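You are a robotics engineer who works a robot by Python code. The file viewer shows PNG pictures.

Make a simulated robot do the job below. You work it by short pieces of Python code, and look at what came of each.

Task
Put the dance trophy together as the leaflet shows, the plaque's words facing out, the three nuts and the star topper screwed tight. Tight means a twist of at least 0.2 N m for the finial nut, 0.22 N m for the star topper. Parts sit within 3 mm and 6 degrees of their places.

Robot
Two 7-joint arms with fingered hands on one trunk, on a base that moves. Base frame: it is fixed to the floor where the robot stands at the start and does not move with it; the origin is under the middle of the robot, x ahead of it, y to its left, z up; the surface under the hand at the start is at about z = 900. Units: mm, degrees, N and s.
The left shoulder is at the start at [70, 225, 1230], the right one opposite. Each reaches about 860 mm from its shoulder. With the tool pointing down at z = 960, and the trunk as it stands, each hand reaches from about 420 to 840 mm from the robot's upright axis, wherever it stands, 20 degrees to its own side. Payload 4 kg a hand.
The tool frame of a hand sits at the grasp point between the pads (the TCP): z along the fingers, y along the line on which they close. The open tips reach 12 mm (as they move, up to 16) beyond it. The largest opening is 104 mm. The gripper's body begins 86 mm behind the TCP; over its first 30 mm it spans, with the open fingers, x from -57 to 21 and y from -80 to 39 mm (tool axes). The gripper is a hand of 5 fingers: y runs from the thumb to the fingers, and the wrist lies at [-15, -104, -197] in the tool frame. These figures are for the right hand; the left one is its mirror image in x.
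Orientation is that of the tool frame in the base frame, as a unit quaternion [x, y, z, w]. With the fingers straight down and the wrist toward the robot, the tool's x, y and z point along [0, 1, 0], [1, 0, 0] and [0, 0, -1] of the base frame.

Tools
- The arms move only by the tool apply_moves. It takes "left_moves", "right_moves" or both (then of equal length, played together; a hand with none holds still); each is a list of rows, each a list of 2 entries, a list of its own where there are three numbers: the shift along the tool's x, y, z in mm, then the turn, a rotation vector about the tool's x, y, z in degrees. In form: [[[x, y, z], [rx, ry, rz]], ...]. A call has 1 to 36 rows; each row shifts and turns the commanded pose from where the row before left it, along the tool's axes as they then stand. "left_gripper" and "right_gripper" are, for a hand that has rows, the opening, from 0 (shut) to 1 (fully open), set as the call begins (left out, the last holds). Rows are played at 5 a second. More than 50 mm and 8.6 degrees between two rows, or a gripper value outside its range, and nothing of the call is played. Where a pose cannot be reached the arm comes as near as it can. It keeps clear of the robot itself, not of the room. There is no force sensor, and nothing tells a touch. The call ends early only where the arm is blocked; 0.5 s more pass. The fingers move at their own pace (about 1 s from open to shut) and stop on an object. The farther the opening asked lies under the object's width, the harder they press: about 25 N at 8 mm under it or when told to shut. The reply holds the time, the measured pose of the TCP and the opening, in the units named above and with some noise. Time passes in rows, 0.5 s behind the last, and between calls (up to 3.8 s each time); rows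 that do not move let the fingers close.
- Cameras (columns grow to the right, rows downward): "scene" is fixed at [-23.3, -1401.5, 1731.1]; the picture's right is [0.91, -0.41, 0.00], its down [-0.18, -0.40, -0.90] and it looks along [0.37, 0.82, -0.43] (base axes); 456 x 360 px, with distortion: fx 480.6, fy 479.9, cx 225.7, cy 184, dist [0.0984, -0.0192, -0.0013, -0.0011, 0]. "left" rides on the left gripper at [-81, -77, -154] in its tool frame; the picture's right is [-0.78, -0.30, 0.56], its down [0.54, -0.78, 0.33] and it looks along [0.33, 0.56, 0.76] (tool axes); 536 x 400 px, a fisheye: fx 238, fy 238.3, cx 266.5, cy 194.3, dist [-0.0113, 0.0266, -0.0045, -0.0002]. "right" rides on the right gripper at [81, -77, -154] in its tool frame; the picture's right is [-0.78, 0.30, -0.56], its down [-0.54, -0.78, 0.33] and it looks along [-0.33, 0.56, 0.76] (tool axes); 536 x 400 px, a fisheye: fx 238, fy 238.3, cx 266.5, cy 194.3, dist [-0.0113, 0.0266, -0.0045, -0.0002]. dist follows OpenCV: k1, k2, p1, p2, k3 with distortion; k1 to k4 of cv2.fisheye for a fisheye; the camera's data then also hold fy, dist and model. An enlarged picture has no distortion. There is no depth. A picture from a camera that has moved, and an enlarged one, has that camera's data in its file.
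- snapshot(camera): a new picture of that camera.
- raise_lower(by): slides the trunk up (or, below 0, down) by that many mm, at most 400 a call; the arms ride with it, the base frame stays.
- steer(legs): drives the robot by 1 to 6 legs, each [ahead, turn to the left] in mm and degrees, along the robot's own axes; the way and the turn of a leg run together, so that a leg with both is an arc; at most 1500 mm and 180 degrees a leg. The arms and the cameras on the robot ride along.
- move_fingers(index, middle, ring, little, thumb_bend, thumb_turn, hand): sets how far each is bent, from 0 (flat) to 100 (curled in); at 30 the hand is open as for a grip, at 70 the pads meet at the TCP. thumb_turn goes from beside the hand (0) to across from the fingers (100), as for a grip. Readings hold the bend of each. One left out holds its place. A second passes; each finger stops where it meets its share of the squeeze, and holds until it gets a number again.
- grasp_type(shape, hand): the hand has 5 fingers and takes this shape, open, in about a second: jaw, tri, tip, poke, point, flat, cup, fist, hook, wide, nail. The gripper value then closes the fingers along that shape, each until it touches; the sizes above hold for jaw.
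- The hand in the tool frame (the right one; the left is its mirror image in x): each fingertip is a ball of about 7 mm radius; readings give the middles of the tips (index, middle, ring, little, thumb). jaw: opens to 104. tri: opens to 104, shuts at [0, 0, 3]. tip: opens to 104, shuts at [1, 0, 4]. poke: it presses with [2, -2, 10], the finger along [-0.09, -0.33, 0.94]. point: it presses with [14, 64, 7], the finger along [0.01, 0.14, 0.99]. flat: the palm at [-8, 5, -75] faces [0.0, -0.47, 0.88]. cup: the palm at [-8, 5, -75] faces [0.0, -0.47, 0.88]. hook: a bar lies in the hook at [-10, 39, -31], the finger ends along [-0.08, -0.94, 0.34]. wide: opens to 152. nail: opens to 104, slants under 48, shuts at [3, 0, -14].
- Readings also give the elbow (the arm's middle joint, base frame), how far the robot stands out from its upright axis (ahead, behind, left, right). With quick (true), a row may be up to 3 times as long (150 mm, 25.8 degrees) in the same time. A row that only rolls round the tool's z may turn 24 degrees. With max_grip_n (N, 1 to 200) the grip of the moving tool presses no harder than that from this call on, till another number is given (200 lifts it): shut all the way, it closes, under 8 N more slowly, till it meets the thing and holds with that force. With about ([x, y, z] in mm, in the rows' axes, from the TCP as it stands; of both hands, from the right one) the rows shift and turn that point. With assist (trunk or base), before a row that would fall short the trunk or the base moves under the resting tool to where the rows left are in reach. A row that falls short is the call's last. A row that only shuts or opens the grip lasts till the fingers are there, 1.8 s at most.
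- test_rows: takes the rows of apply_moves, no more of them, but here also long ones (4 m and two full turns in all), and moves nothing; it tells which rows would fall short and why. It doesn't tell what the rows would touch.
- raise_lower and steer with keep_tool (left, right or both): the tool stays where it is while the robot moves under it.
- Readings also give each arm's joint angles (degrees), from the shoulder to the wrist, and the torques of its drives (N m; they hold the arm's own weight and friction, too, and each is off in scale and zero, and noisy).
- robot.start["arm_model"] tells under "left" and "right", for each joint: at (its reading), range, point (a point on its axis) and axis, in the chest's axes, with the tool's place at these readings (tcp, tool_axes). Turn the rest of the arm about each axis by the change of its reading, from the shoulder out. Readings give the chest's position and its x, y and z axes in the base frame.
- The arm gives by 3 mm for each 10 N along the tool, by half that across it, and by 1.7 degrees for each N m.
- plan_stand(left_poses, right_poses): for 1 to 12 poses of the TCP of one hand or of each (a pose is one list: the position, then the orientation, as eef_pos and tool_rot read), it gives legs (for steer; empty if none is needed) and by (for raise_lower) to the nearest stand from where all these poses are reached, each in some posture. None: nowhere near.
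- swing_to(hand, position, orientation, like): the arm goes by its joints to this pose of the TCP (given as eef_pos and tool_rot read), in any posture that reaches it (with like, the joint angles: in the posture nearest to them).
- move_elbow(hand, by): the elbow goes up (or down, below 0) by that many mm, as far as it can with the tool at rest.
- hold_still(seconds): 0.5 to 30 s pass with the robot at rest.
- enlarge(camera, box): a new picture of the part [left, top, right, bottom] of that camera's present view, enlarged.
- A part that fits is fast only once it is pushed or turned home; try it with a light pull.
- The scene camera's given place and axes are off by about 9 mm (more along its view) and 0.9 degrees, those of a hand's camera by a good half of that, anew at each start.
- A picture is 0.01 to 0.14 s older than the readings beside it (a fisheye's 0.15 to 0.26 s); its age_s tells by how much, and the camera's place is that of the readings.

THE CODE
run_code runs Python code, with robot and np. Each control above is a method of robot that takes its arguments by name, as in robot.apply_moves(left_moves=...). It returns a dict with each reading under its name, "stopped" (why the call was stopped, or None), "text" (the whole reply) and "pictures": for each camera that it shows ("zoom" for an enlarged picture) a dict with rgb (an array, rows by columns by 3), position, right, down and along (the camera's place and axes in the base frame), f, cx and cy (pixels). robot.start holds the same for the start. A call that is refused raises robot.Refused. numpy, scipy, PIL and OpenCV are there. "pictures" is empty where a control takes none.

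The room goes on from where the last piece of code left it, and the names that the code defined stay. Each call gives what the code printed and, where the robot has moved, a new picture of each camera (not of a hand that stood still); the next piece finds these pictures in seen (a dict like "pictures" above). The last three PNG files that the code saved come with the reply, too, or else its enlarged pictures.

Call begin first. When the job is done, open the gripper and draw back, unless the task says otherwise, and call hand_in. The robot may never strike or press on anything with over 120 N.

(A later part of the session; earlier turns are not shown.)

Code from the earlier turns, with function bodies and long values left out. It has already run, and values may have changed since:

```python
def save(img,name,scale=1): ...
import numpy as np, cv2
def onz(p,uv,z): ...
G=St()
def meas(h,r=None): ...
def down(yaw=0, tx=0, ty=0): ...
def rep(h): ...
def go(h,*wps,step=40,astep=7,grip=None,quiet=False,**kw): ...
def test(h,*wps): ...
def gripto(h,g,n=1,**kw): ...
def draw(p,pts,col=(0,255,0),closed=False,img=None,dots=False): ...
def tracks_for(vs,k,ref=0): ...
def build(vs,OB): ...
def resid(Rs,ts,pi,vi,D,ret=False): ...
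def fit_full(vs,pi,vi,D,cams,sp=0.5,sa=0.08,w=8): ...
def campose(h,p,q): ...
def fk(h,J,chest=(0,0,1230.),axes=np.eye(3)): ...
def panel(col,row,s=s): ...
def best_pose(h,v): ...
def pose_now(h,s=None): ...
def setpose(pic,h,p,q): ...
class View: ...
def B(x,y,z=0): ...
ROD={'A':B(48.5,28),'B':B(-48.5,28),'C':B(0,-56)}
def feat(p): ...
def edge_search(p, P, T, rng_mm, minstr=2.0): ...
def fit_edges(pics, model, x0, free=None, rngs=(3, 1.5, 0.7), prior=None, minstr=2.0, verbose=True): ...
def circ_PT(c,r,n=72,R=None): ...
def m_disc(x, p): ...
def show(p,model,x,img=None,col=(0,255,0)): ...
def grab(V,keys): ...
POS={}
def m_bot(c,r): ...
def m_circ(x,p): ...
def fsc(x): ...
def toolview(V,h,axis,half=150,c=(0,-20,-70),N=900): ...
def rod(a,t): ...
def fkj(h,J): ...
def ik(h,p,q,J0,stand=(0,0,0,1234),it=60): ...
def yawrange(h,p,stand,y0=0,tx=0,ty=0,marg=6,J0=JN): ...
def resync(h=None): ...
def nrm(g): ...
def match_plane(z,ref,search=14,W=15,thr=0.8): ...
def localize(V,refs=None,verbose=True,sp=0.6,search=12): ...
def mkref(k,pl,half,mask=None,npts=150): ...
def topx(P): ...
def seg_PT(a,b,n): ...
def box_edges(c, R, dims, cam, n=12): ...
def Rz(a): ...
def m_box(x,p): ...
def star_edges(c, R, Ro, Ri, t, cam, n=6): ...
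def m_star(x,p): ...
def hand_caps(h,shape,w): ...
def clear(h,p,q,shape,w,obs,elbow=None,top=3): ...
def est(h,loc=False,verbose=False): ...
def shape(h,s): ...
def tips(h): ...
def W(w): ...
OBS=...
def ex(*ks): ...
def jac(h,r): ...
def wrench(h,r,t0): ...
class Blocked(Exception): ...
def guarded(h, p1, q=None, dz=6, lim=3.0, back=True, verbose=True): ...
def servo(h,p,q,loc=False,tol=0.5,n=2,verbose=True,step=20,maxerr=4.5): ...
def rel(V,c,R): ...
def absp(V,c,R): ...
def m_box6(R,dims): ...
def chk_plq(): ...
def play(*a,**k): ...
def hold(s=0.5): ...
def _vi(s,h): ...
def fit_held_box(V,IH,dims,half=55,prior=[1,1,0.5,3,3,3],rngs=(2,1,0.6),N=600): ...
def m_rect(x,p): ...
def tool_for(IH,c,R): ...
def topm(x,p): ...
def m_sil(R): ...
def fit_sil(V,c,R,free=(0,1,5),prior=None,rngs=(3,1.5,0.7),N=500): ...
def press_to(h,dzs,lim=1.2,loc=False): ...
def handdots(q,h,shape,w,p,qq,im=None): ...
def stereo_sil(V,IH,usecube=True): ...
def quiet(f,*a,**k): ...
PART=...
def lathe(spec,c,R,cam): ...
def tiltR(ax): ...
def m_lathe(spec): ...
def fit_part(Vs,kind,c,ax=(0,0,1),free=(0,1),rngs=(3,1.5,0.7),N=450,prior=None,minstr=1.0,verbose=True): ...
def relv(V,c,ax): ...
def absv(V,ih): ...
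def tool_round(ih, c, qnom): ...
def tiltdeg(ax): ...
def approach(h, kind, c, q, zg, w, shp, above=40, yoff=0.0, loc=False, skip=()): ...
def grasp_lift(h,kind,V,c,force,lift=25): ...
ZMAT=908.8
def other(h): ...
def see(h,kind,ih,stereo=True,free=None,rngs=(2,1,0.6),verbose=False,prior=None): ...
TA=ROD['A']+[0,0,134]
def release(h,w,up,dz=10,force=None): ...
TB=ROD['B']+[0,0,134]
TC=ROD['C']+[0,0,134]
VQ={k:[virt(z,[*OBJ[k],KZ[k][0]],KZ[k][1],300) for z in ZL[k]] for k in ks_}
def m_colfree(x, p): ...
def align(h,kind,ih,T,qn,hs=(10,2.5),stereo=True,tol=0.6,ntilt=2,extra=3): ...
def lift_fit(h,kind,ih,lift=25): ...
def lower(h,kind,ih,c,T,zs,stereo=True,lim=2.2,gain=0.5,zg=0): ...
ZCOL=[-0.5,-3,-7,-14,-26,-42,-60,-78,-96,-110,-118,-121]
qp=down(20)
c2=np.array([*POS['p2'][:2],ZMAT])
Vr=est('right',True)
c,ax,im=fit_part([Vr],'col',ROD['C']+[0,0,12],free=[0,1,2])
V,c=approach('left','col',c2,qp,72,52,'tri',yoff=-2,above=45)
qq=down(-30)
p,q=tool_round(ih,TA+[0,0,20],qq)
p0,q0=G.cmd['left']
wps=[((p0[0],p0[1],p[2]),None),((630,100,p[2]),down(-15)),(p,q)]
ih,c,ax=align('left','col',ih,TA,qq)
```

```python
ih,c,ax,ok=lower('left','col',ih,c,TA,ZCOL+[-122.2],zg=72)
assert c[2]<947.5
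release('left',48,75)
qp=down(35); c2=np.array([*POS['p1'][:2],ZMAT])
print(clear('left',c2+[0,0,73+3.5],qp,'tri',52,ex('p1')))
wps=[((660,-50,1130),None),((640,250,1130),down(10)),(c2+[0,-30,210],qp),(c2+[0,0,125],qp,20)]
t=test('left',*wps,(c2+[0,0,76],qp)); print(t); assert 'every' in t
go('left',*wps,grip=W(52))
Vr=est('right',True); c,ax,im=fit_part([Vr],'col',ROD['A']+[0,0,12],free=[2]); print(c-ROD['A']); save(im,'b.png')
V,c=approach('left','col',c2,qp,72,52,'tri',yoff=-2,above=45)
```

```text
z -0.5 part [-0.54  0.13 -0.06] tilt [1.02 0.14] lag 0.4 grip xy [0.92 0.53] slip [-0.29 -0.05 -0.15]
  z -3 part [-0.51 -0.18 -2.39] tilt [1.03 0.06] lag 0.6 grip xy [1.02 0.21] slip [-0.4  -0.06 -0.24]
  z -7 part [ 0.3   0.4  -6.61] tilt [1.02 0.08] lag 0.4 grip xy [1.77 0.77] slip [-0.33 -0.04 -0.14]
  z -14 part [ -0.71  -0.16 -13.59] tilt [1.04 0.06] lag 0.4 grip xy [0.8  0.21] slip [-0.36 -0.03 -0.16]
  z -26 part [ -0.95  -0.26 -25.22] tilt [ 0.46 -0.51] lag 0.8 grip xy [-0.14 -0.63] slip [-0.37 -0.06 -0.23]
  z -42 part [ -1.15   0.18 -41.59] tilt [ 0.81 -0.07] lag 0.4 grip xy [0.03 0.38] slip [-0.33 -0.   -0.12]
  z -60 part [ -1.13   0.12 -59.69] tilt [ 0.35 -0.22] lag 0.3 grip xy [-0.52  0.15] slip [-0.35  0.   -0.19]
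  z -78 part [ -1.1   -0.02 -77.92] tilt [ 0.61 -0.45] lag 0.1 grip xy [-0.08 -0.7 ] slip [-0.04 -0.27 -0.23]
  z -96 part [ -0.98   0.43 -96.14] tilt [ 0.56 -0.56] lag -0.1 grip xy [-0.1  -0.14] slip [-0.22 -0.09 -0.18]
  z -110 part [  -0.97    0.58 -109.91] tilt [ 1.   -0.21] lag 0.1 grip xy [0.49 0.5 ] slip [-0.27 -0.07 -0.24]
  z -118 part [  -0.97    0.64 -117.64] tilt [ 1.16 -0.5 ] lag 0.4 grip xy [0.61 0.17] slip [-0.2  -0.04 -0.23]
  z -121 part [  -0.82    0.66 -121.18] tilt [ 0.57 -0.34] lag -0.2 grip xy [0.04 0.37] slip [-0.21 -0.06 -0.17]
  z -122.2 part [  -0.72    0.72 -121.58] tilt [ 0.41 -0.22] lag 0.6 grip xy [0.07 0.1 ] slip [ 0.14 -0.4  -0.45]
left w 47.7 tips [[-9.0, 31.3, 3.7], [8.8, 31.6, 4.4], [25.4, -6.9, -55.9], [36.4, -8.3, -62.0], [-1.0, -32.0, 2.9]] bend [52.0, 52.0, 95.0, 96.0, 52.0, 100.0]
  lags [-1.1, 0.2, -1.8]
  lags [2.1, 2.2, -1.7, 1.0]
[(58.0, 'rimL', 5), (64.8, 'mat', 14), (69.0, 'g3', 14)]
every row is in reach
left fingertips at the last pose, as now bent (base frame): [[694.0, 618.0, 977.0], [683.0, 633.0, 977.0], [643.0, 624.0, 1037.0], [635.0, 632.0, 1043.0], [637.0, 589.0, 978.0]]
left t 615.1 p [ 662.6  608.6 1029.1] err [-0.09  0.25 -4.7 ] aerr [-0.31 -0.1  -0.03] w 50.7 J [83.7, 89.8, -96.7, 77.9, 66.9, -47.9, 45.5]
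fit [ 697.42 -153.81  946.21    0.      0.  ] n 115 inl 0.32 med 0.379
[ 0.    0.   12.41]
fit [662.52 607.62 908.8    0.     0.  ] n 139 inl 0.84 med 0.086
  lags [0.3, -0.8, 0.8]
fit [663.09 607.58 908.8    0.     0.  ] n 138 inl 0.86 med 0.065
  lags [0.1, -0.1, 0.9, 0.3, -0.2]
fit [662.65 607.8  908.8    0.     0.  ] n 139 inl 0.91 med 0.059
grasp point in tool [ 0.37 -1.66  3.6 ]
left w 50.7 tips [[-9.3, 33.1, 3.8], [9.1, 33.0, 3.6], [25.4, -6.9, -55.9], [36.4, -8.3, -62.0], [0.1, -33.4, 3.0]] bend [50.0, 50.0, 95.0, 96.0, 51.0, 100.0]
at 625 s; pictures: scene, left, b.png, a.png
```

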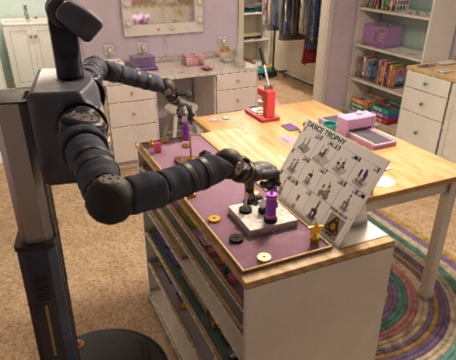

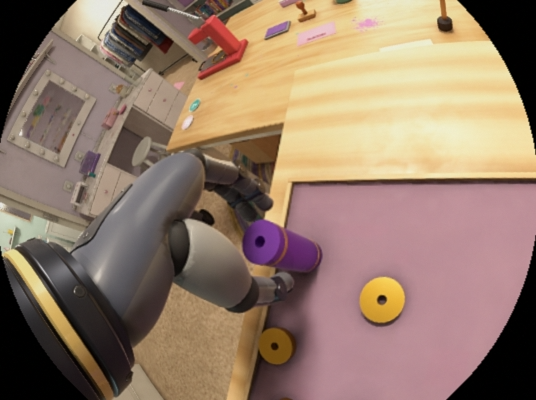

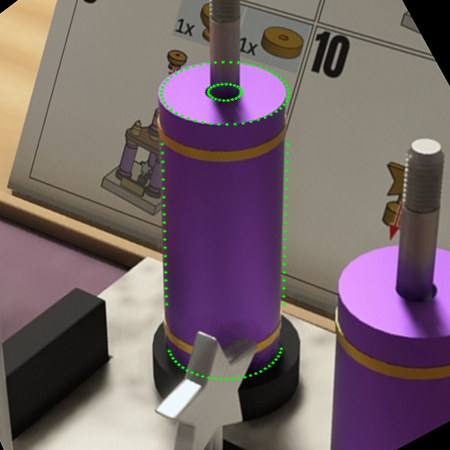

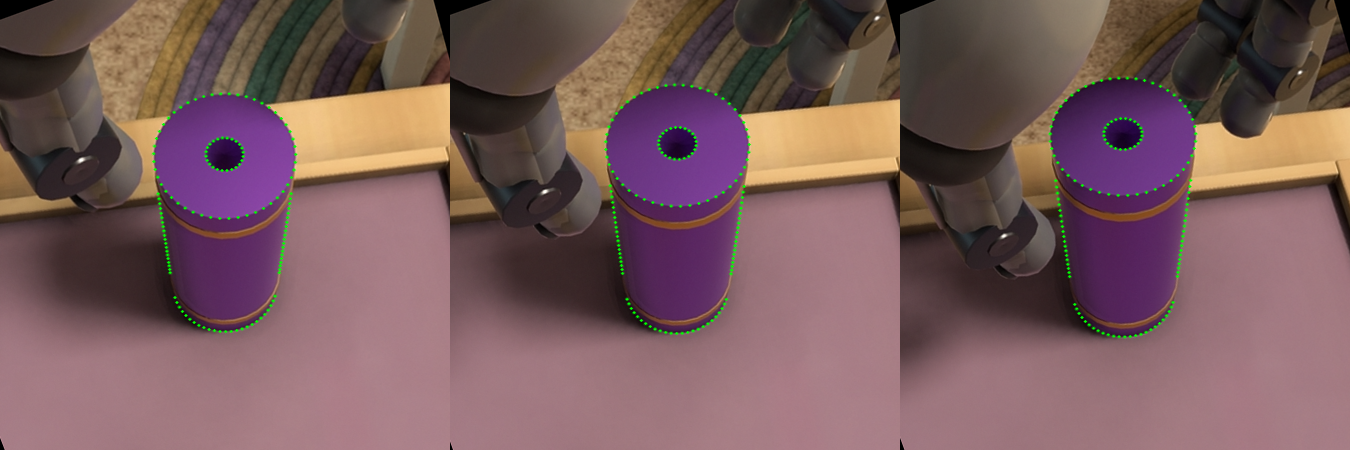

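```python
ih=grasp_lift('left','col',V,c,14); OBS.pop('p1')
qq=down(-25); p,q=tool_round(ih,TB+[0,0,20],qq); p0,q0=G.cmd['left']
wps=[((p0[0],p0[1]-20,p[2]),None),((620,100,p[2]),down(-15)),(p,q)]
t=test('left',*wps,(p-[0,0,142],q)); assert 'every' in t,t
go('left',*wps,step=25)
ih,c,ax=align('left','col',ih,TB,qq)
assert np.linalg.norm((c-TB)[:2])<1.0 and np.abs(tiltdeg(ax)).max()<1.5
ih,c,ax,ok=lower('left','col',ih,c,TB,ZCOL+[-122.2],zg=72)
```

```text
left w 23.5 tips [[-9.0, 18.3, 4.5], [8.4, 16.8, 3.3], [24.4, -5.5, -63.8], [35.8, -6.9, -70.3], [-0.6, -23.2, 3.1]] bend [61.0, 63.0, 100.0, 100.0, 59.0, 100.0]
left w 24.3 tips [[-9.0, 18.3, 4.5], [8.4, 16.8, 3.3], [25.0, -4.9, -65.2], [37.0, -5.3, -70.8], [0.4, -21.8, 3.2]] bend [62.0, 63.0, 100.0, 100.0, 58.0, 100.0]
fit [664.22 611.19 933.66   1.13  -0.36] n 134 inl 0.75 med 0.094
in hand [ 0.79 -0.07 75.61] tilt [-0.36 -1.13]
left t 637.7 p [ 602.5 -152.4 1164. ] err [1.24 0.5  0.59] aerr [0.25 0.28 0.09] w 24.2 J [95.5, 14.6, -85.8, 97.6, 62.5, -81.2, 70.2]
  at [-0.75  0.52 19.29] [1.51 0.44] ih [-0.84 -1.66 75.43]
  at [-1.31 -0.78 10.17] [0.43 0.32] ih [-0.81 -1.76 75.4 ]
  at [ 0.51 -0.41  3.02] [-0.58 -0.  ] ih [-1.05 -1.32 75.55]
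  at [1.13 0.17 1.75] [-0.61  0.  ] ih [-1.07 -1.33 75.45]
  at [0.35 0.42 2.6 ] [-0.64  0.01] ih [-1.16 -1.42 75.24]
  z -0.5 part [-0.59 -0.38 -0.2 ] tilt [-0.61  0.  ] lag 0.3 grip xy [-1.45 -0.46] slip [0.12 0.05 0.24]
  z -3 part [ 0.24  0.03 -2.94] tilt [-0.64 -0.03] lag 0.1 grip xy [-0.62 -0.03] slip [0.04 0.04 0.09]
  z -7 part [-0.1  -0.39 -7.02] tilt [-0.57  0.02] lag -0.0 grip xy [-0.98 -0.48] slip [0.17 0.1  0.34]
  z -14 part [ -0.97  -0.53 -13.82] tilt [-0.49  0.29] lag 0.2 grip xy [-1.13  0.33] slip [-0.65 -0.2   0.22]
  z -26 part [  0.59  -0.17 -25.99] tilt [-0.26  0.  ] lag 0.0 grip xy [0.59 0.46] slip [-0.71 -0.03  0.28]
  z -42 part [ -0.3   -0.67 -42.01] tilt [-0.19  0.36] lag -0.0 grip xy [-0.23  0.33] slip [-0.62 -0.05  0.45]
  z -60 part [ -0.64   0.43 -60.07] tilt [ 0.15 -1.08] lag -0.1 grip xy [-0.3 -0.2] slip [-0.73  0.17  0.4 ]
  z -78 part [ -0.07  -0.88 -78.66] tilt [0.06 0.  ] lag -0.7 grip xy [ 0.3  -0.28] slip [-0.67 -0.01  0.49]
  z -96 part [ -0.01  -0.86 -97.25] tilt [-0.01  0.07] lag -1.3 grip xy [ 0.24 -0.2 ] slip [-0.64  0.    0.64]
  z -110 part [  -0.43    0.22 -110.36] tilt [-0.06  0.12] lag -0.4 grip xy [-0.25  0.9 ] slip [-0.6  -0.01  0.7 ]
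  z -118 part [  -0.28   -0.86 -119.29] tilt [-0.01  0.19] lag -1.3 grip xy [-0.07 -0.07] slip [-0.61  0.04  0.69]
  z -121 part [  -0.13   -0.71 -121.88] tilt [ 0.1  -0.06] lag -0.9 grip xy [0.06 0.2 ] slip [-0.92  0.36  0.65]
  z -122.2 part [  -0.14   -0.72 -121.84] tilt [ 0.1  -0.07] lag 0.4 grip xy [0.11 0.19] slip [-0.96  0.31  0.47]
at 661 s; pictures: scene, left, a.png
```

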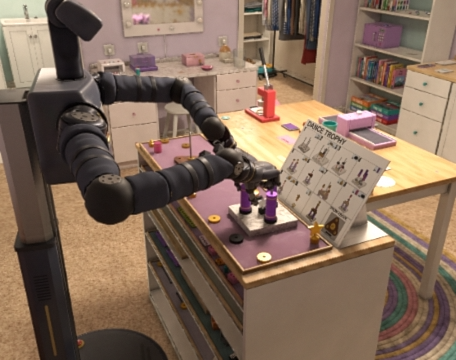

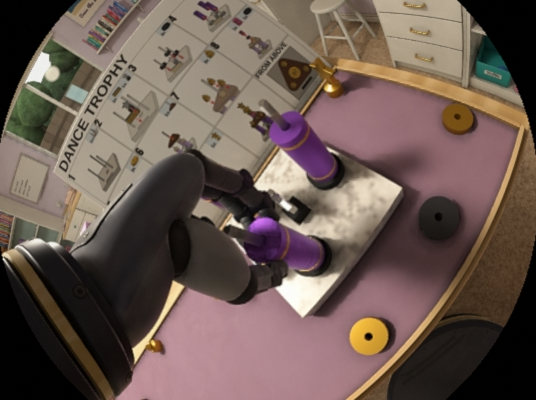

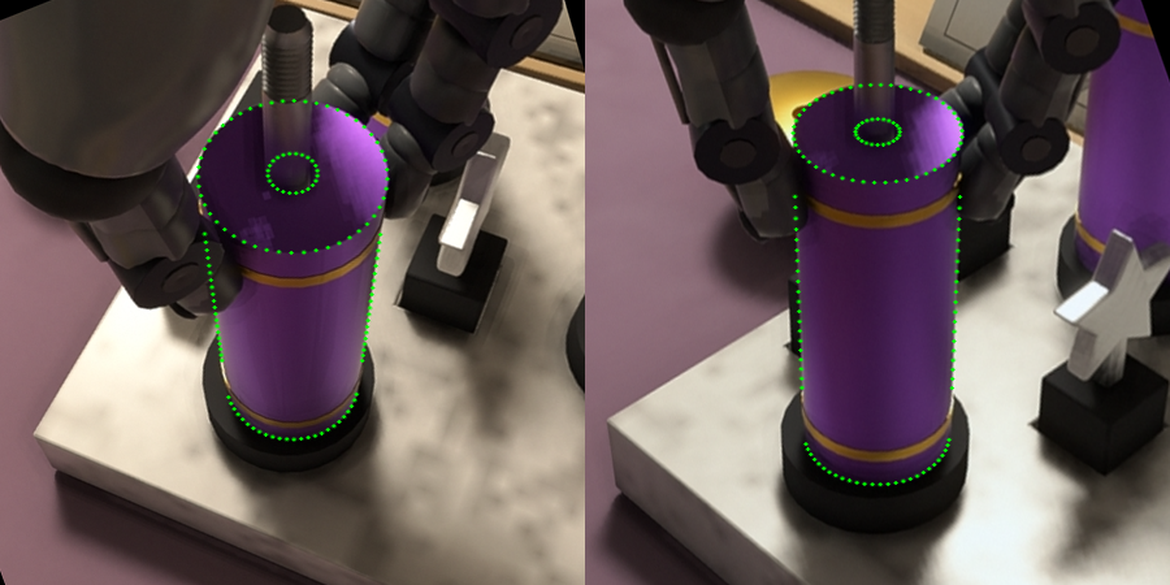

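```python
release('left',48,75)
for k in 'ABC': OBS['col'+k]=(ROD[k][0],ROD[k][1],20,1041)
qp=down(15); c2=np.array([*POS['g3'][:2],ZMAT])
print(clear('left',c2+[0,0,8+3.5],qp,'tri',56,ex('g3','mat')))
wps=[((620,-50,1130),None),((640,250,1130),down(10)),(c2+[0,0,200],qp),(c2+[0,0,55],qp,20)]
t=test('left',*wps,(c2+[0,0,11],qp)); assert 'every' in t,t
go('left',*wps,grip=W(56))
V,c=approach('left','gold',c2,qp,8.0,56,'tri',yoff=-2)
```

```text
left w 47.1 tips [[-9.3, 31.0, 3.8], [8.5, 30.2, 3.8], [24.9, -7.2, -55.3], [36.0, -9.4, -61.5], [-0.4, -31.7, 2.7]] bend [51.0, 52.0, 95.0, 96.0, 53.0, 100.0]
  lags [0.4, -0.9, -0.3]
  lags [-0.6, 1.1, 0.2, 0.8]
[(62.1, 'prod', 20), (63.0, 'pink', 12), (69.6, 'rimF', 1)]
left t 673.0 p [633.1 525.1 961.2] err [ 0.5  0.6 -2.6] aerr [-0.25  0.05 -0.21] w 54.8 J [73.5, 93.1, -98.6, 91.4, 65.1, -32.7, 40.5]
fit [633.14 523.82 908.8    0.     0.  ] n 122 inl 0.98 med 0.044
  lags [-1.0, -0.8, -0.9, -0.3]
fit [632.85 523.92 908.8    0.     0.  ] n 120 inl 0.97 med 0.043
  lags [-0.7, 0.2, 0.7]
fit [632.63 524.06 908.8    0.     0.  ] n 122 inl 0.97 med 0.066
grasp point in tool [-0.29 -1.78  3.21]
left w 55.8 tips [[-8.5, 34.5, 3.6], [9.7, 35.6, 4.0], [24.9, -7.2, -55.3], [36.0, -9.4, -61.5], [0.2, -37.0, 2.0]] bend [48.0, 49.0, 95.0, 96.0, 50.0, 100.0]
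at 683 s; pictures: scene, left, a.png
```

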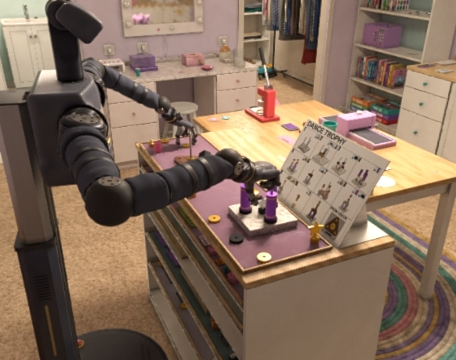

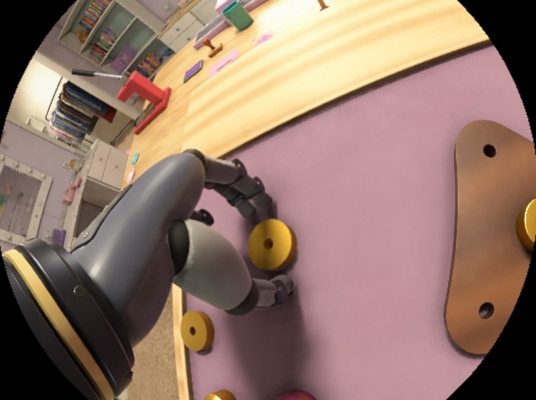

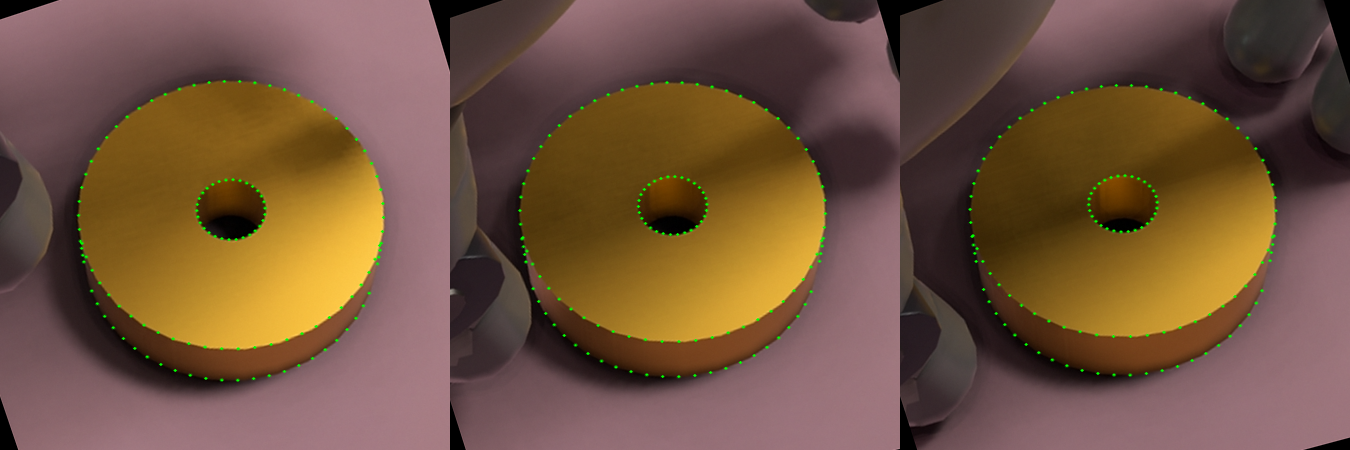

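```python
PART['gold']['rg']=16
p,q=G.cmd['left']; go('left',(p-[0,0,1],q),quiet=True); V=View('left'); c,_,_=fit_part([V],'gold',c)
ih=grasp_lift('left','gold',V,c,10); OBS.pop('g3')
assert np.abs(tiltdeg(absv(View('left'),ih)[1])).max()<8
qq=down(-35); p,q=tool_round(ih,TC+[0,0,20],qq); p0,q0=G.cmd['left']
wps=[((p0[0],p0[1],p[2]+10),None),((650,100,p[2]+10),down(-20)),(p,q)]
t=test('left',*wps,(p-[0,0,57],q)); assert 'every' in t,t
go('left',*wps,step=25)
ih,c,ax=align('left','gold',ih,TC,qq)
```

```text
fit [632.97 523.7  908.8    0.     0.  ] n 121 inl 0.98 med 0.068
left w 27.7 tips [[-9.4, 19.2, 4.1], [7.9, 19.5, 3.8], [24.7, -7.0, -59.0], [34.8, -8.4, -65.3], [0.3, -27.0, 3.0]] bend [61.0, 61.0, 98.0, 99.0, 56.0, 100.0]
left w 28.3 tips [[-8.0, 18.8, 3.9], [8.5, 19.2, 4.1], [25.0, -5.5, -65.6], [37.6, -5.6, -69.4], [0.3, -27.0, 3.0]] bend [60.0, 61.0, 100.0, 100.0, 56.0, 100.0]
fit [630.16 523.23 933.    -0.15   1.25] n 111 inl 0.84 med 0.089
in hand [-0.43 -3.73 10.82] tilt [1.25 0.15]
left t 696.7 p [ 649.2 -239.1 1097.9] err [-1.86 -0.19 -0.8 ] aerr [-0.35 -0.04 -0.23] w 26.8 J [85.9, 1.6, -85.1, 74.8, 55.1, -68.3, 52.7]
  at [-0.73 -0.63 17.34] [-0.87  0.08] ih [ 0.17 -3.15 12.17]
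  at [ 0.33 -0.44 11.05] [-0.23 -0.09] ih [-0.12 -3.08 12.27]
  at [ 1.02 -0.48  2.75] [0.02 0.27] ih [-0.06 -3.05 12.4 ]
  at [0.74 0.67 2.72] [-0.11  0.38] ih [-0.11 -3.08 12.31]
  at [-0.39 -0.04  3.48] [-0.16  0.4 ] ih [-0.05 -3.06 12.34]
at 701 s; pictures: scene, left, a.png
```

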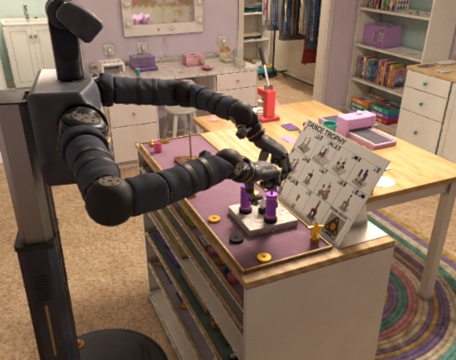

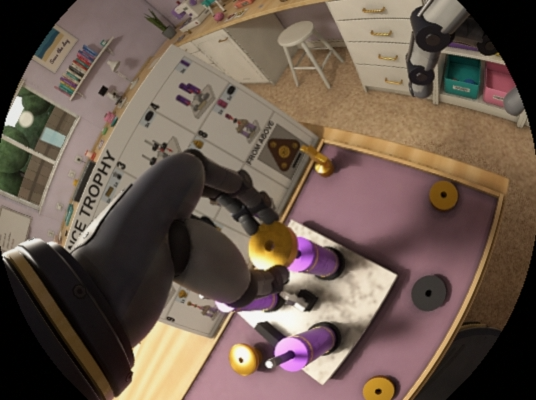

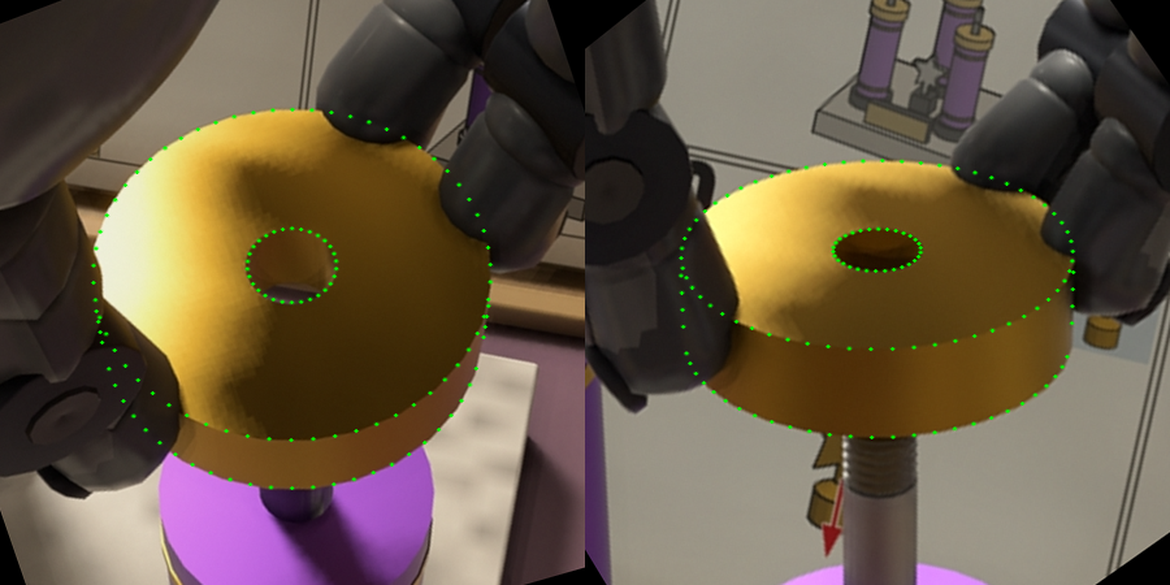

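```python
ZG=[0,-3,-8,-17,-27,-34,-37]
ih,c,ax,ok=lower('left','gold',ih,c,TC,ZG,zg=7)
assert c[2]-TC[2]<-35
release('left',52,65)
qp=down(-5); c2=np.array([*POS['g4'][:2],ZMAT])
print(clear('left',c2+[0,0,8+3.5],qp,'tri',56,ex('g4','mat')))
wps=[((630,-100,1130),None),((620,250,1130),down(0)),(c2+[0,0,200],qp),(c2+[0,0,55],qp,20)]
t=test('left',*wps,(c2+[0,0,11],qp)); assert 'every' in t,t
go('left',*wps,grip=W(54))
Vr=est('right',True); c,ax,im=fit_part([Vr],'gold',ROD['C']+[0,0,97],free=[0,1,2]); print(c-ROD['C']); save(im,'b.png')
V=View('left'); q=V.look(c2+[0,0,5],60,700); save(draw(q,[[400,642,917],[700,642,917]]),'c.png')
```

```text
z 0 part [ 0.43  1.05 -0.  ] tilt [-0.16  0.41] lag -0.0 grip xy [0.27 0.92] slip [ 0.23  0.01 -0.07]
  z -3 part [-0.18 -0.25 -3.43] tilt [-0.24  0.52] lag -0.4 grip xy [-0.38 -0.44] slip [ 0.31 -0.01  0.05]
  z -8 part [-0.78 -0.51 -9.45] tilt [0.63 0.82] lag -1.5 grip xy [-0.64 -0.16] slip [-0.24  0.08  0.07]
  z -17 part [ -0.46  -0.76 -17.58] tilt [1.07 1.23] lag -0.6 grip xy [-0.22 -0.23] slip [-0.37  0.12  0.15]
  z -27 part [ -0.28  -0.03 -27.75] tilt [0.89 1.33] lag -0.7 grip xy [-0.09  0.6 ] slip [-0.41  0.2   0.45]
  z -34 part [  0.27  -0.12 -34.71] tilt [0.94 1.32] lag -0.7 grip xy [0.4  0.29] slip [-0.21  0.13  0.23]
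  z -37 part [  0.62  -0.17 -37.14] tilt [-0.13 -0.11] lag -0.1 grip xy [0.39 0.03] slip [-0.05  0.29  0.28]
left w 52.5 tips [[-8.8, 33.1, 5.0], [8.9, 33.4, 3.7], [25.1, -6.8, -54.8], [36.6, -8.1, -61.7], [0.0, -33.9, 3.1]] bend [50.0, 50.0, 95.0, 96.0, 52.0, 100.0]
  lags [0.5, -1.3, -0.3]
  lags [-0.2, 1.5, 0.5]
[(6.4, 'n1', 13), (13.8, 'rimL', 5), (47.1, 'rimN', 13)]
left t 722.3 p [560.2 619.  965.4] err [-2.29  1.69  1.6 ] aerr [0.25 0.07 0.22] w 53.9 J [86.6, 102.8, -111.4, 77.3, 120.0, -33.4, -37.7]
fit [ 647.23 -238.11 1031.46    0.      0.  ] n 122 inl 0.92 med 0.043
[-0.72 -0.86 97.66]
at 723 s; pictures: scene, left, a.png, b.png, c.png
```

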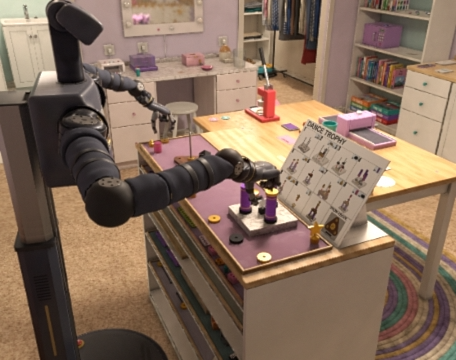

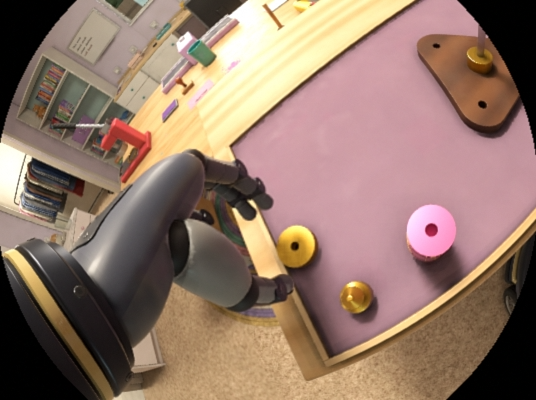

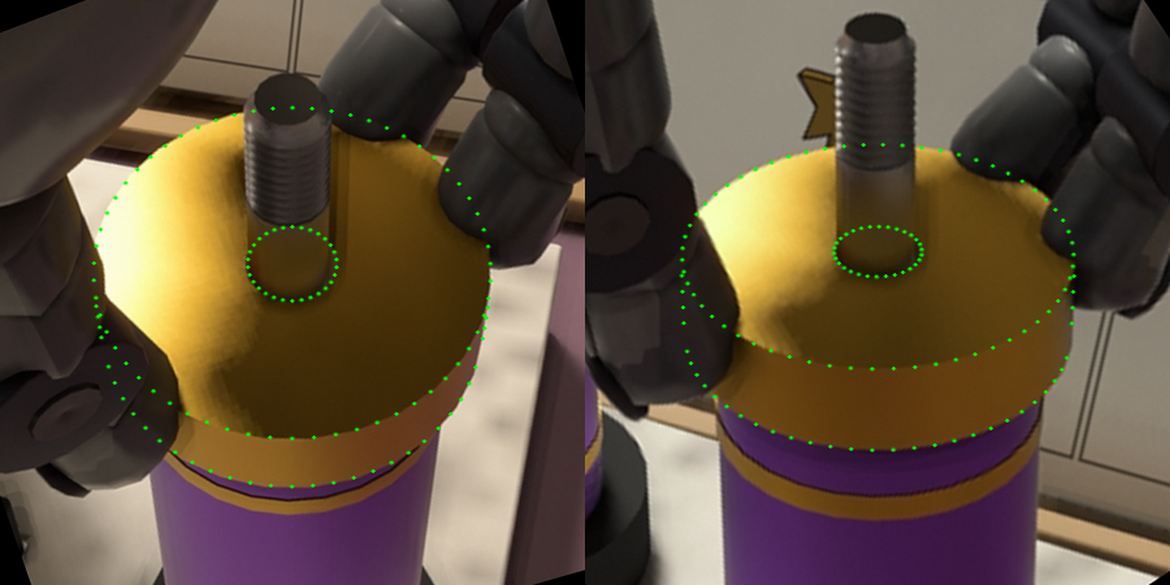

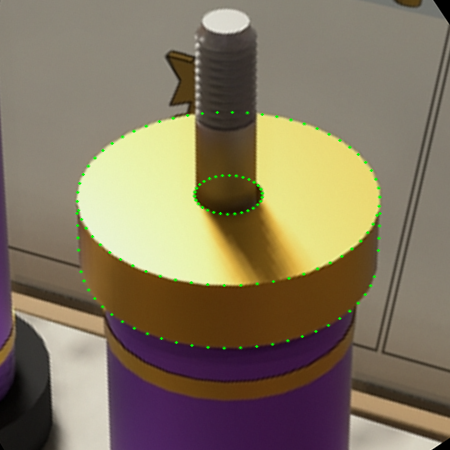

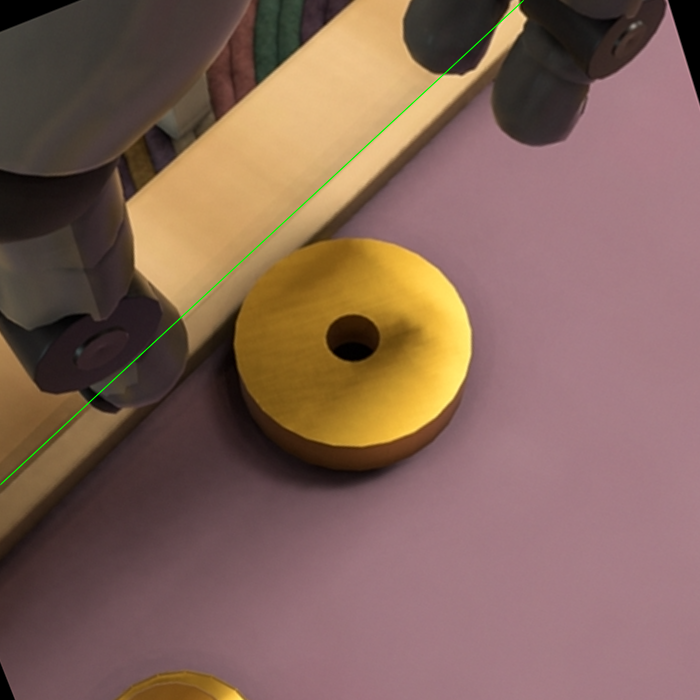

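```python
n1=onz(VQ['n1'][0],(164,118),941.6); n2=onz(VQ['n2'][0],(165,131),941.6); print(n1,n2)
OBS['n1']=(n1[0],n1[1],13,942); OBS['n2']=(n2[0],n2[1],13,942); OBS['rimL']=(610,641.5,0,310,8,917)
for y in [-5,-10,-15]: print(y,clear('left',c2+[0,0,8+3.5],down(y),'tri',54,ex('g4','mat')))
qp=down(-10)
V,c=approach('left','gold',c2,qp,7.2,54,'tri',yoff=-2)
```

```text
[493.42 589.02 941.6 ] [493.64  62.78 941.6 ]
-5 [(7.2, 'rimL', 5), (16.0, 'n1', 13), (47.7, 'rimN', 13)]
-10 [(5.7, 'rimL', 14), (18.8, 'n1', 13), (47.9, 'rimN', 13)]
-15 [(2.8, 'rimL', 14), (21.9, 'n1', 13), (48.4, 'rimN', 13)]
fit [561.81 617.14 908.8    0.     0.  ] n 122 inl 0.97 med 0.044
BLOCKED at [567.9 617.  943.4] err [ 2.46 -0.94  3.71] [-0.01 -0.02 -0.07] lags [0.7, 2.1, 3.5] tau [2.66, 1.15, 5.27, -1.18, 0.69, 0.29, 0.09]
Traceback (most recent call last):
  File "code84", line 6, in <module>
    V,c=approach('left','gold',c2,qp,7.2,54,'tri',yoff=-2)
        ~~~~~~~~^^^^^^^^^^^^^^^^^^^^^^^^^^^^^^^^^^^^^^^^^^
Blocked
at 727 s; pictures: scene, left, a.png
```

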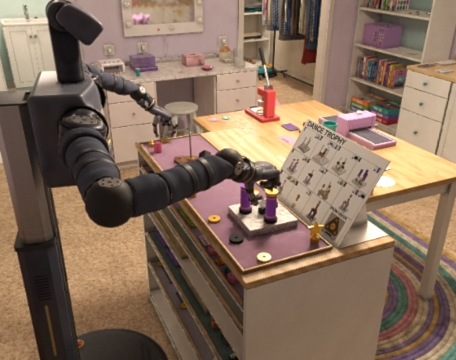

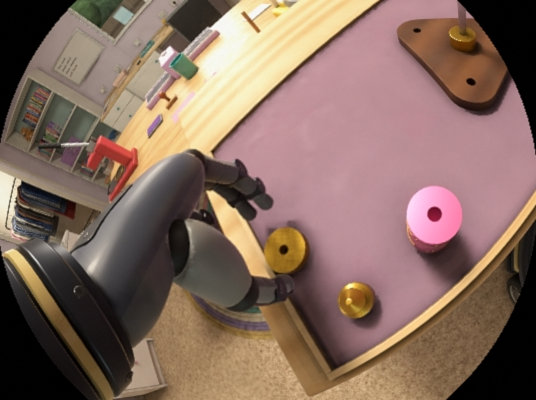

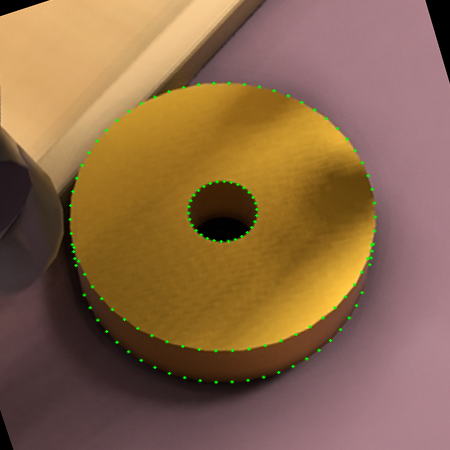

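```python
for h,p,q,r in G.log[-7:]:
    print(p,np.array(r['left_eef_pos'])-p,r['left_joint angles'],r['left_joint torques'],r['left_elbow'],r['chest position'])
hold(1.0); rep('left'); V=View('left'); print(V.p)
Vs=View('scene'); save(Vs.look([480,600,1050],260,900)['rgb'],'a.png')
```

```text
[ 650.43 -239.43 1108.17] [ 0.77  0.83 -0.67] [86.8, 1.6, -84.3, 74.0, 57.3, -68.9, 51.5] [13.19, 0.15, 5.03, 0.78, -0.54, 0.32, 0.04] [510.7, 141.3, 1283.4] [80.2, 0.7, 1296.5]
[562.49 617.31 963.8 ] [-2.29  1.69  1.6 ] [86.6, 102.8, -111.4, 77.3, 120.0, -33.4, -37.7] [1.27, 2.29, 4.79, 0.1, 0.48, 0.43, 0.08] [190.2, 539.6, 1287.2] [81.3, 0.5, 1292.3]
[564.46 616.96 959.5 ] [ 0.94  0.84 -1.3 ] [89.6, 100.5, -115.6, 73.3, 128.0, -35.6, -49.1] [2.38, 0.11, 4.83, -0.99, 0.74, 0.25, 0.05] [205.7, 540.6, 1284.4] [81.1, 0.5, 1292.4]
[564.13 616.65 952.71] [ 0.77 -0.15 -0.01] [89.7, 100.1, -116.8, 72.9, 129.4, -34.8, -50.0] [2.74, 1.04, 5.09, -0.89, 0.56, 0.32, 0.12] [206.3, 536.6, 1282.2] [81.8, 0.7, 1292.4]
[564.01 616.7  946.57] [1.39 0.8  1.33] [89.9, 99.6, -118.1, 72.4, 131.0, -34.1, -51.3] [2.57, 0.47, 4.92, -0.77, 0.56, 0.29, 0.15] [207.3, 539.5, 1283.2] [81.8, 0.7, 1292.4]
[563.89 616.74 940.44] [4.41 0.26 2.66] [90.0, 99.0, -119.5, 72.0, 132.8, -33.1, -52.8] [1.87, 1.34, 4.71, -0.58, 0.6, 0.36, 0.11] [213.5, 538.3, 1278.1] [80.1, -0.5, 1290.9]
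[564.01 616.7  946.19] [ 2.69 -0.2   0.51] [89.7, 99.5, -118.2, 72.4, 131.3, -33.8, -51.5] [2.29, 0.47, 4.54, -1.28, 0.72, 0.3, 0.04] [211.0, 538.5, 1280.9] [79.6, -0.8, 1290.9]
left t 727.7 p [567.1 616.5 946.6] err [ 3.09 -0.2   0.41] aerr [-0.01 -0.02 -0.07] w 53.9 J [89.7, 99.5, -118.2, 72.4, 131.4, -33.8, -51.6]
[565.65 616.32 947.  ]
at 728 s; pictures: scene, a.png
```

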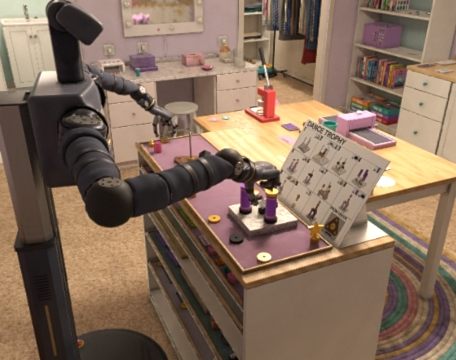

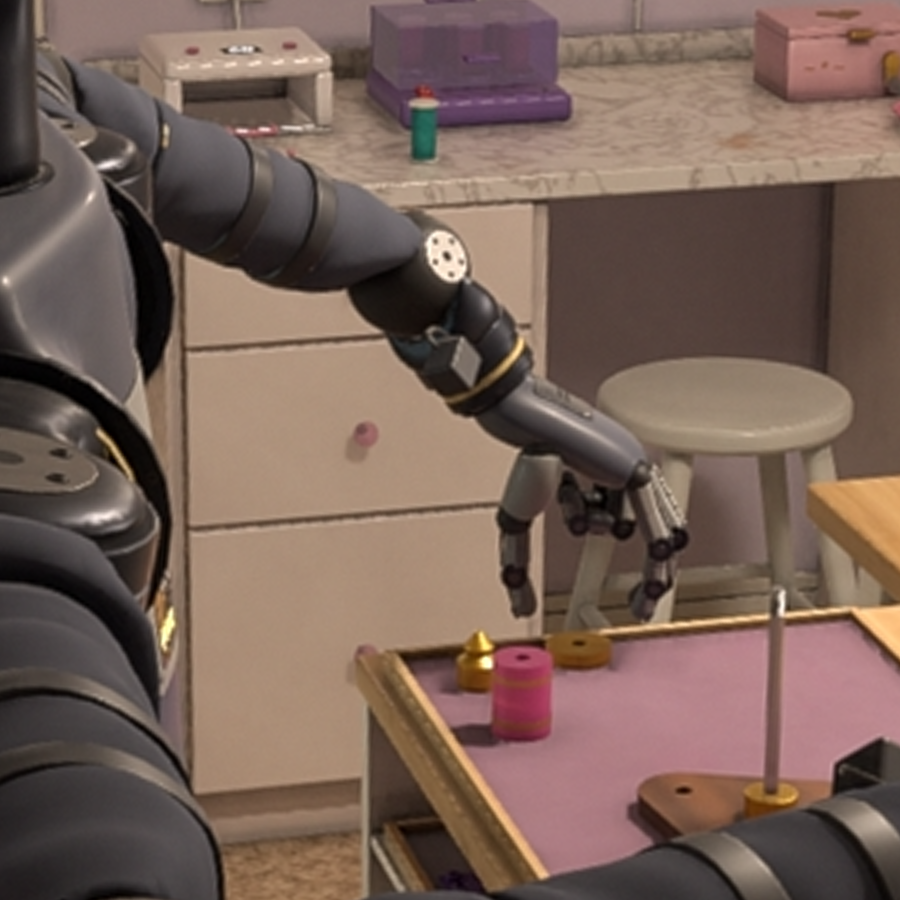

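```python
def pos2(h):
    r=G.S; p1=np.array(r[h+'_eef_pos']); p3,_=fk(h,r[h+'_joint angles'],np.array([G.chest_xy[0],G.chest_xy[1],r['chest position'][2]]),G.chest_axes)
    return (p1+p3)/2 if np.linalg.norm(p1-p3)<5 else p1
def guarded(h,p1,q=None,dz=6,lim=3.0,back=True,verbose=True):
    p0,q0=G.cmd[h]; q=q or q0; p1=np.asarray(p1,float); n=int(max(1,np.ceil(np.linalg.norm(p1-p0)/dz))); u=(p1-p0)/(np.linalg.norm(p1-p0)+1e-9)
    e0=pos2(h)-p0; L=[]; t0=np.array(G.S[h+'_joint torques'])
    def state():
        e=pos2(h)-G.cmd[h][0]-e0; F=wrench(h,G.S,t0)[:3]; lag=-e@u
        bad=(lag>lim and np.linalg.norm(F)>3) or lag>lim+2 or np.linalg.norm(e)>lim+4 or (lag>1.5 and -F@u>6)
        return e,F,lag,bad
    for i in range(1,n+1):
        go(h,(p0+(p1-p0)*i/n,q),quiet=True); e,F,lag,bad=state(); L.append((round(float(lag),1),round(float(-F@u),1)))
        if bad:
            hold(0.5); e,F,lag,bad=state()
            if bad:
                print('BLOCKED at',meas(h)[0],'err',e,'F',F,'lags',L)
                if back: go(h,(G.cmd[h][0]-u*(max(lag,0)+2),q),quiet=True)
                raise Blocked()
        if lag<1.2: t0=0.5*t0+0.5*np.array(G.S[h+'_joint torques'])
    if verbose: print('  lag,F',L)
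qp=down(-7)
V,c=approach('left','gold',c2,qp,7.2,54,'tri',yoff=-2,above=28)
```

```text
fit [562.81 616.65 908.8    0.     0.  ] n 123 inl 0.97 med 0.042
  lag,F [(0.3, 3.8), (0.7, 0.7)]
fit [562.15 616.57 908.8    0.     0.  ] n 122 inl 0.8 med 0.119
  lag,F [(-0.1, 2.2), (0.9, -1.4), (0.9, -1.8)]
fit [562.49 616.72 908.8    0.     0.  ] n 123 inl 0.97 med 0.052
grasp point in tool [ 1.01 -0.98  3.87]
left w 53.0 tips [[-9.2, 33.9, 4.3], [9.0, 34.5, 3.8], [25.1, -6.8, -54.8], [36.6, -8.1, -61.7], [-0.4, -33.7, 3.2]] bend [49.0, 49.0, 95.0, 96.0, 50.0, 100.0]
at 735 s; pictures: scene, left, a.png
```

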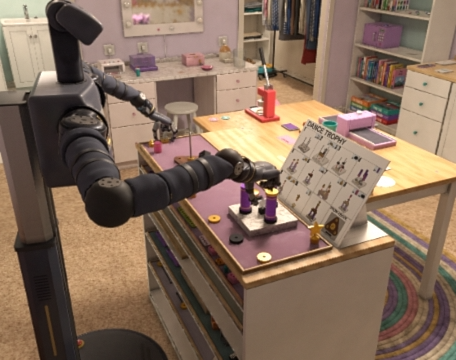

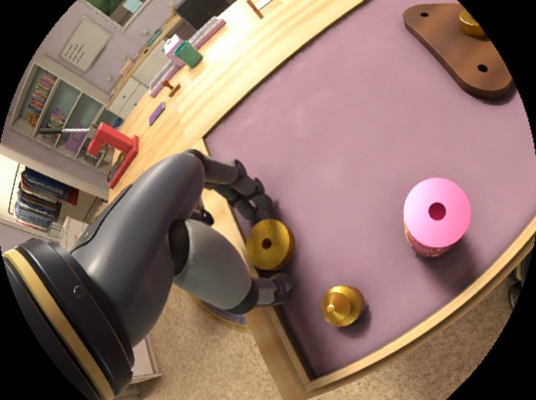

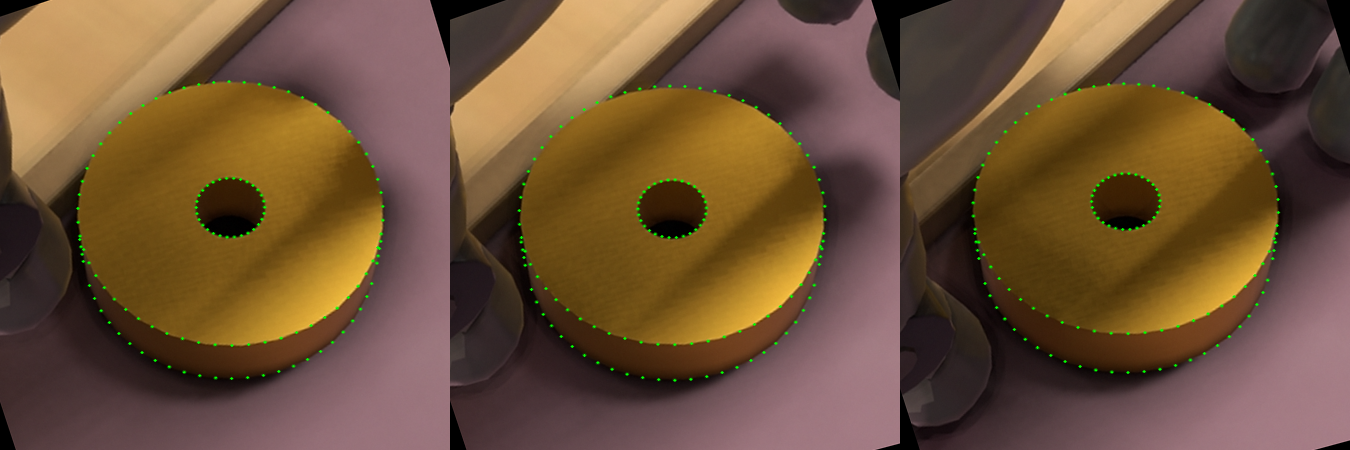

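```python
p,q=G.cmd['left']; go('left',(p-[0,0,0.8],q),quiet=True); V=View('left'); c,_,_=fit_part([V],'gold',c)
ih=relv(V,c,[0,0,1.]); gripto('left',0,6,max_grip_n=10); tips('left'); assert G.S['left_gripper_width']>25
p,q=G.cmd['left']; go('left',(p+[0,-2,1.5],q),quiet=True)
ih=lift_fit('left','gold',ih); OBS.pop('g4')
assert np.abs(tiltdeg(absv(View('left'),ih)[1])).max()<8
qq=down(-30); p,q=tool_round(ih,TA+[0,0,20],qq); p0,q0=G.cmd['left']
wps=[((p0[0],p0[1],p[2]+10),None),((650,200,p[2]+10),down(-15)),(p,q)]
t=test('left',*wps,(p-[0,0,57],q)); assert 'every' in t,t
go('left',*wps,step=25)
ih,c,ax=align('left','gold',ih,TA,qq)
assert np.linalg.norm((c-TA)[:2])<1.0 and np.abs(tiltdeg(ax)).max()<2.5
ih,c,ax,ok=lower('left','gold',ih,c,TA,ZG,zg=7)
```

```text
fit [562.51 615.66 908.8    0.     0.  ] n 123 inl 0.93 med 0.088
left w 30.9 tips [[-8.8, 21.9, 4.0], [9.2, 23.1, 3.8], [24.9, -6.9, -60.4], [35.8, -7.4, -66.1], [0.7, -25.5, 2.7]] bend [59.0, 58.0, 99.0, 100.0, 57.0, 100.0]
left w 30.7 tips [[-8.8, 21.9, 4.0], [9.3, 23.1, 2.8], [25.2, -4.1, -66.2], [37.6, -6.3, -70.0], [1.2, -24.9, 3.1]] bend [59.0, 58.0, 100.0, 100.0, 58.0, 100.0]
fit [564.99 617.09 932.95   1.1    0.38] n 116 inl 0.82 med 0.074
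in hand [ 2.14 -0.32 11.08] tilt [ 0.38 -1.1 ]
left t 749.5 p [ 697.2 -155.3 1097.8] err [ 0.46  0.29 -1.13] aerr [-0.02  0.81  0.15] w 30.5 J [86.8, 13.3, -85.7, 78.1, 60.3, -66.5, 50.4]
  at [ 1.87  0.21 18.3 ] [1.35 0.13] ih [ 3.14  0.33 12.16]
  at [ 0.6   0.44 10.73] [-0.01  0.44] ih [ 3.1   0.33 12.05]
  at [0.9  0.12 3.02] [-0.21 -0.1 ] ih [ 3.14  0.33 12.1 ]
  at [0.66 0.07 2.49] [-0.26 -0.11] ih [ 3.2   0.38 12.22]
  at [-0.32 -0.08  2.31] [-0.18 -0.08] ih [ 3.12  0.29 12.04]
  z 0 part [-0.14 -0.17 -0.14] tilt [-0.13 -0.13] lag -0.1 grip xy [-0.15 -0.19] slip [ 0.   -0.01  0.  ]
  z -3 part [-0.86 -0.27 -3.2 ] tilt [-0.22  0.3 ] lag -0.2 grip xy [-0.39 -0.49] slip [-0.03 -0.56 -0.14]
  z -8 part [-0.36 -0.1  -7.34] tilt [0.11 0.88] lag 0.7 grip xy [ 0.16 -0.26] slip [-0.03 -0.56 -0.05]
  z -17 part [  0.18   0.88 -16.38] tilt [-0.97 -0.  ] lag 0.6 grip xy [0.38 1.09] slip [-0.34 -0.18 -0.35]
  z -27 part [ -0.34   0.79 -27.15] tilt [-1.34 -0.88] lag -0.2 grip xy [-0.25  0.82] slip [-0.25 -0.15 -0.39]
  z -34 part [ -0.5    0.19 -33.27] tilt [-0.53 -0.36] lag 0.7 grip xy [-0.09  0.16] slip [-0.26 -0.4  -0.19]
  z -37 part [  0.01   0.23 -36.58] tilt [-0.22 -0.06] lag 0.4 grip xy [ 0.09 -0.01] slip [ 0.15 -0.21 -0.18]
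at 763 s; pictures: scene, left, b.png, a.png
```

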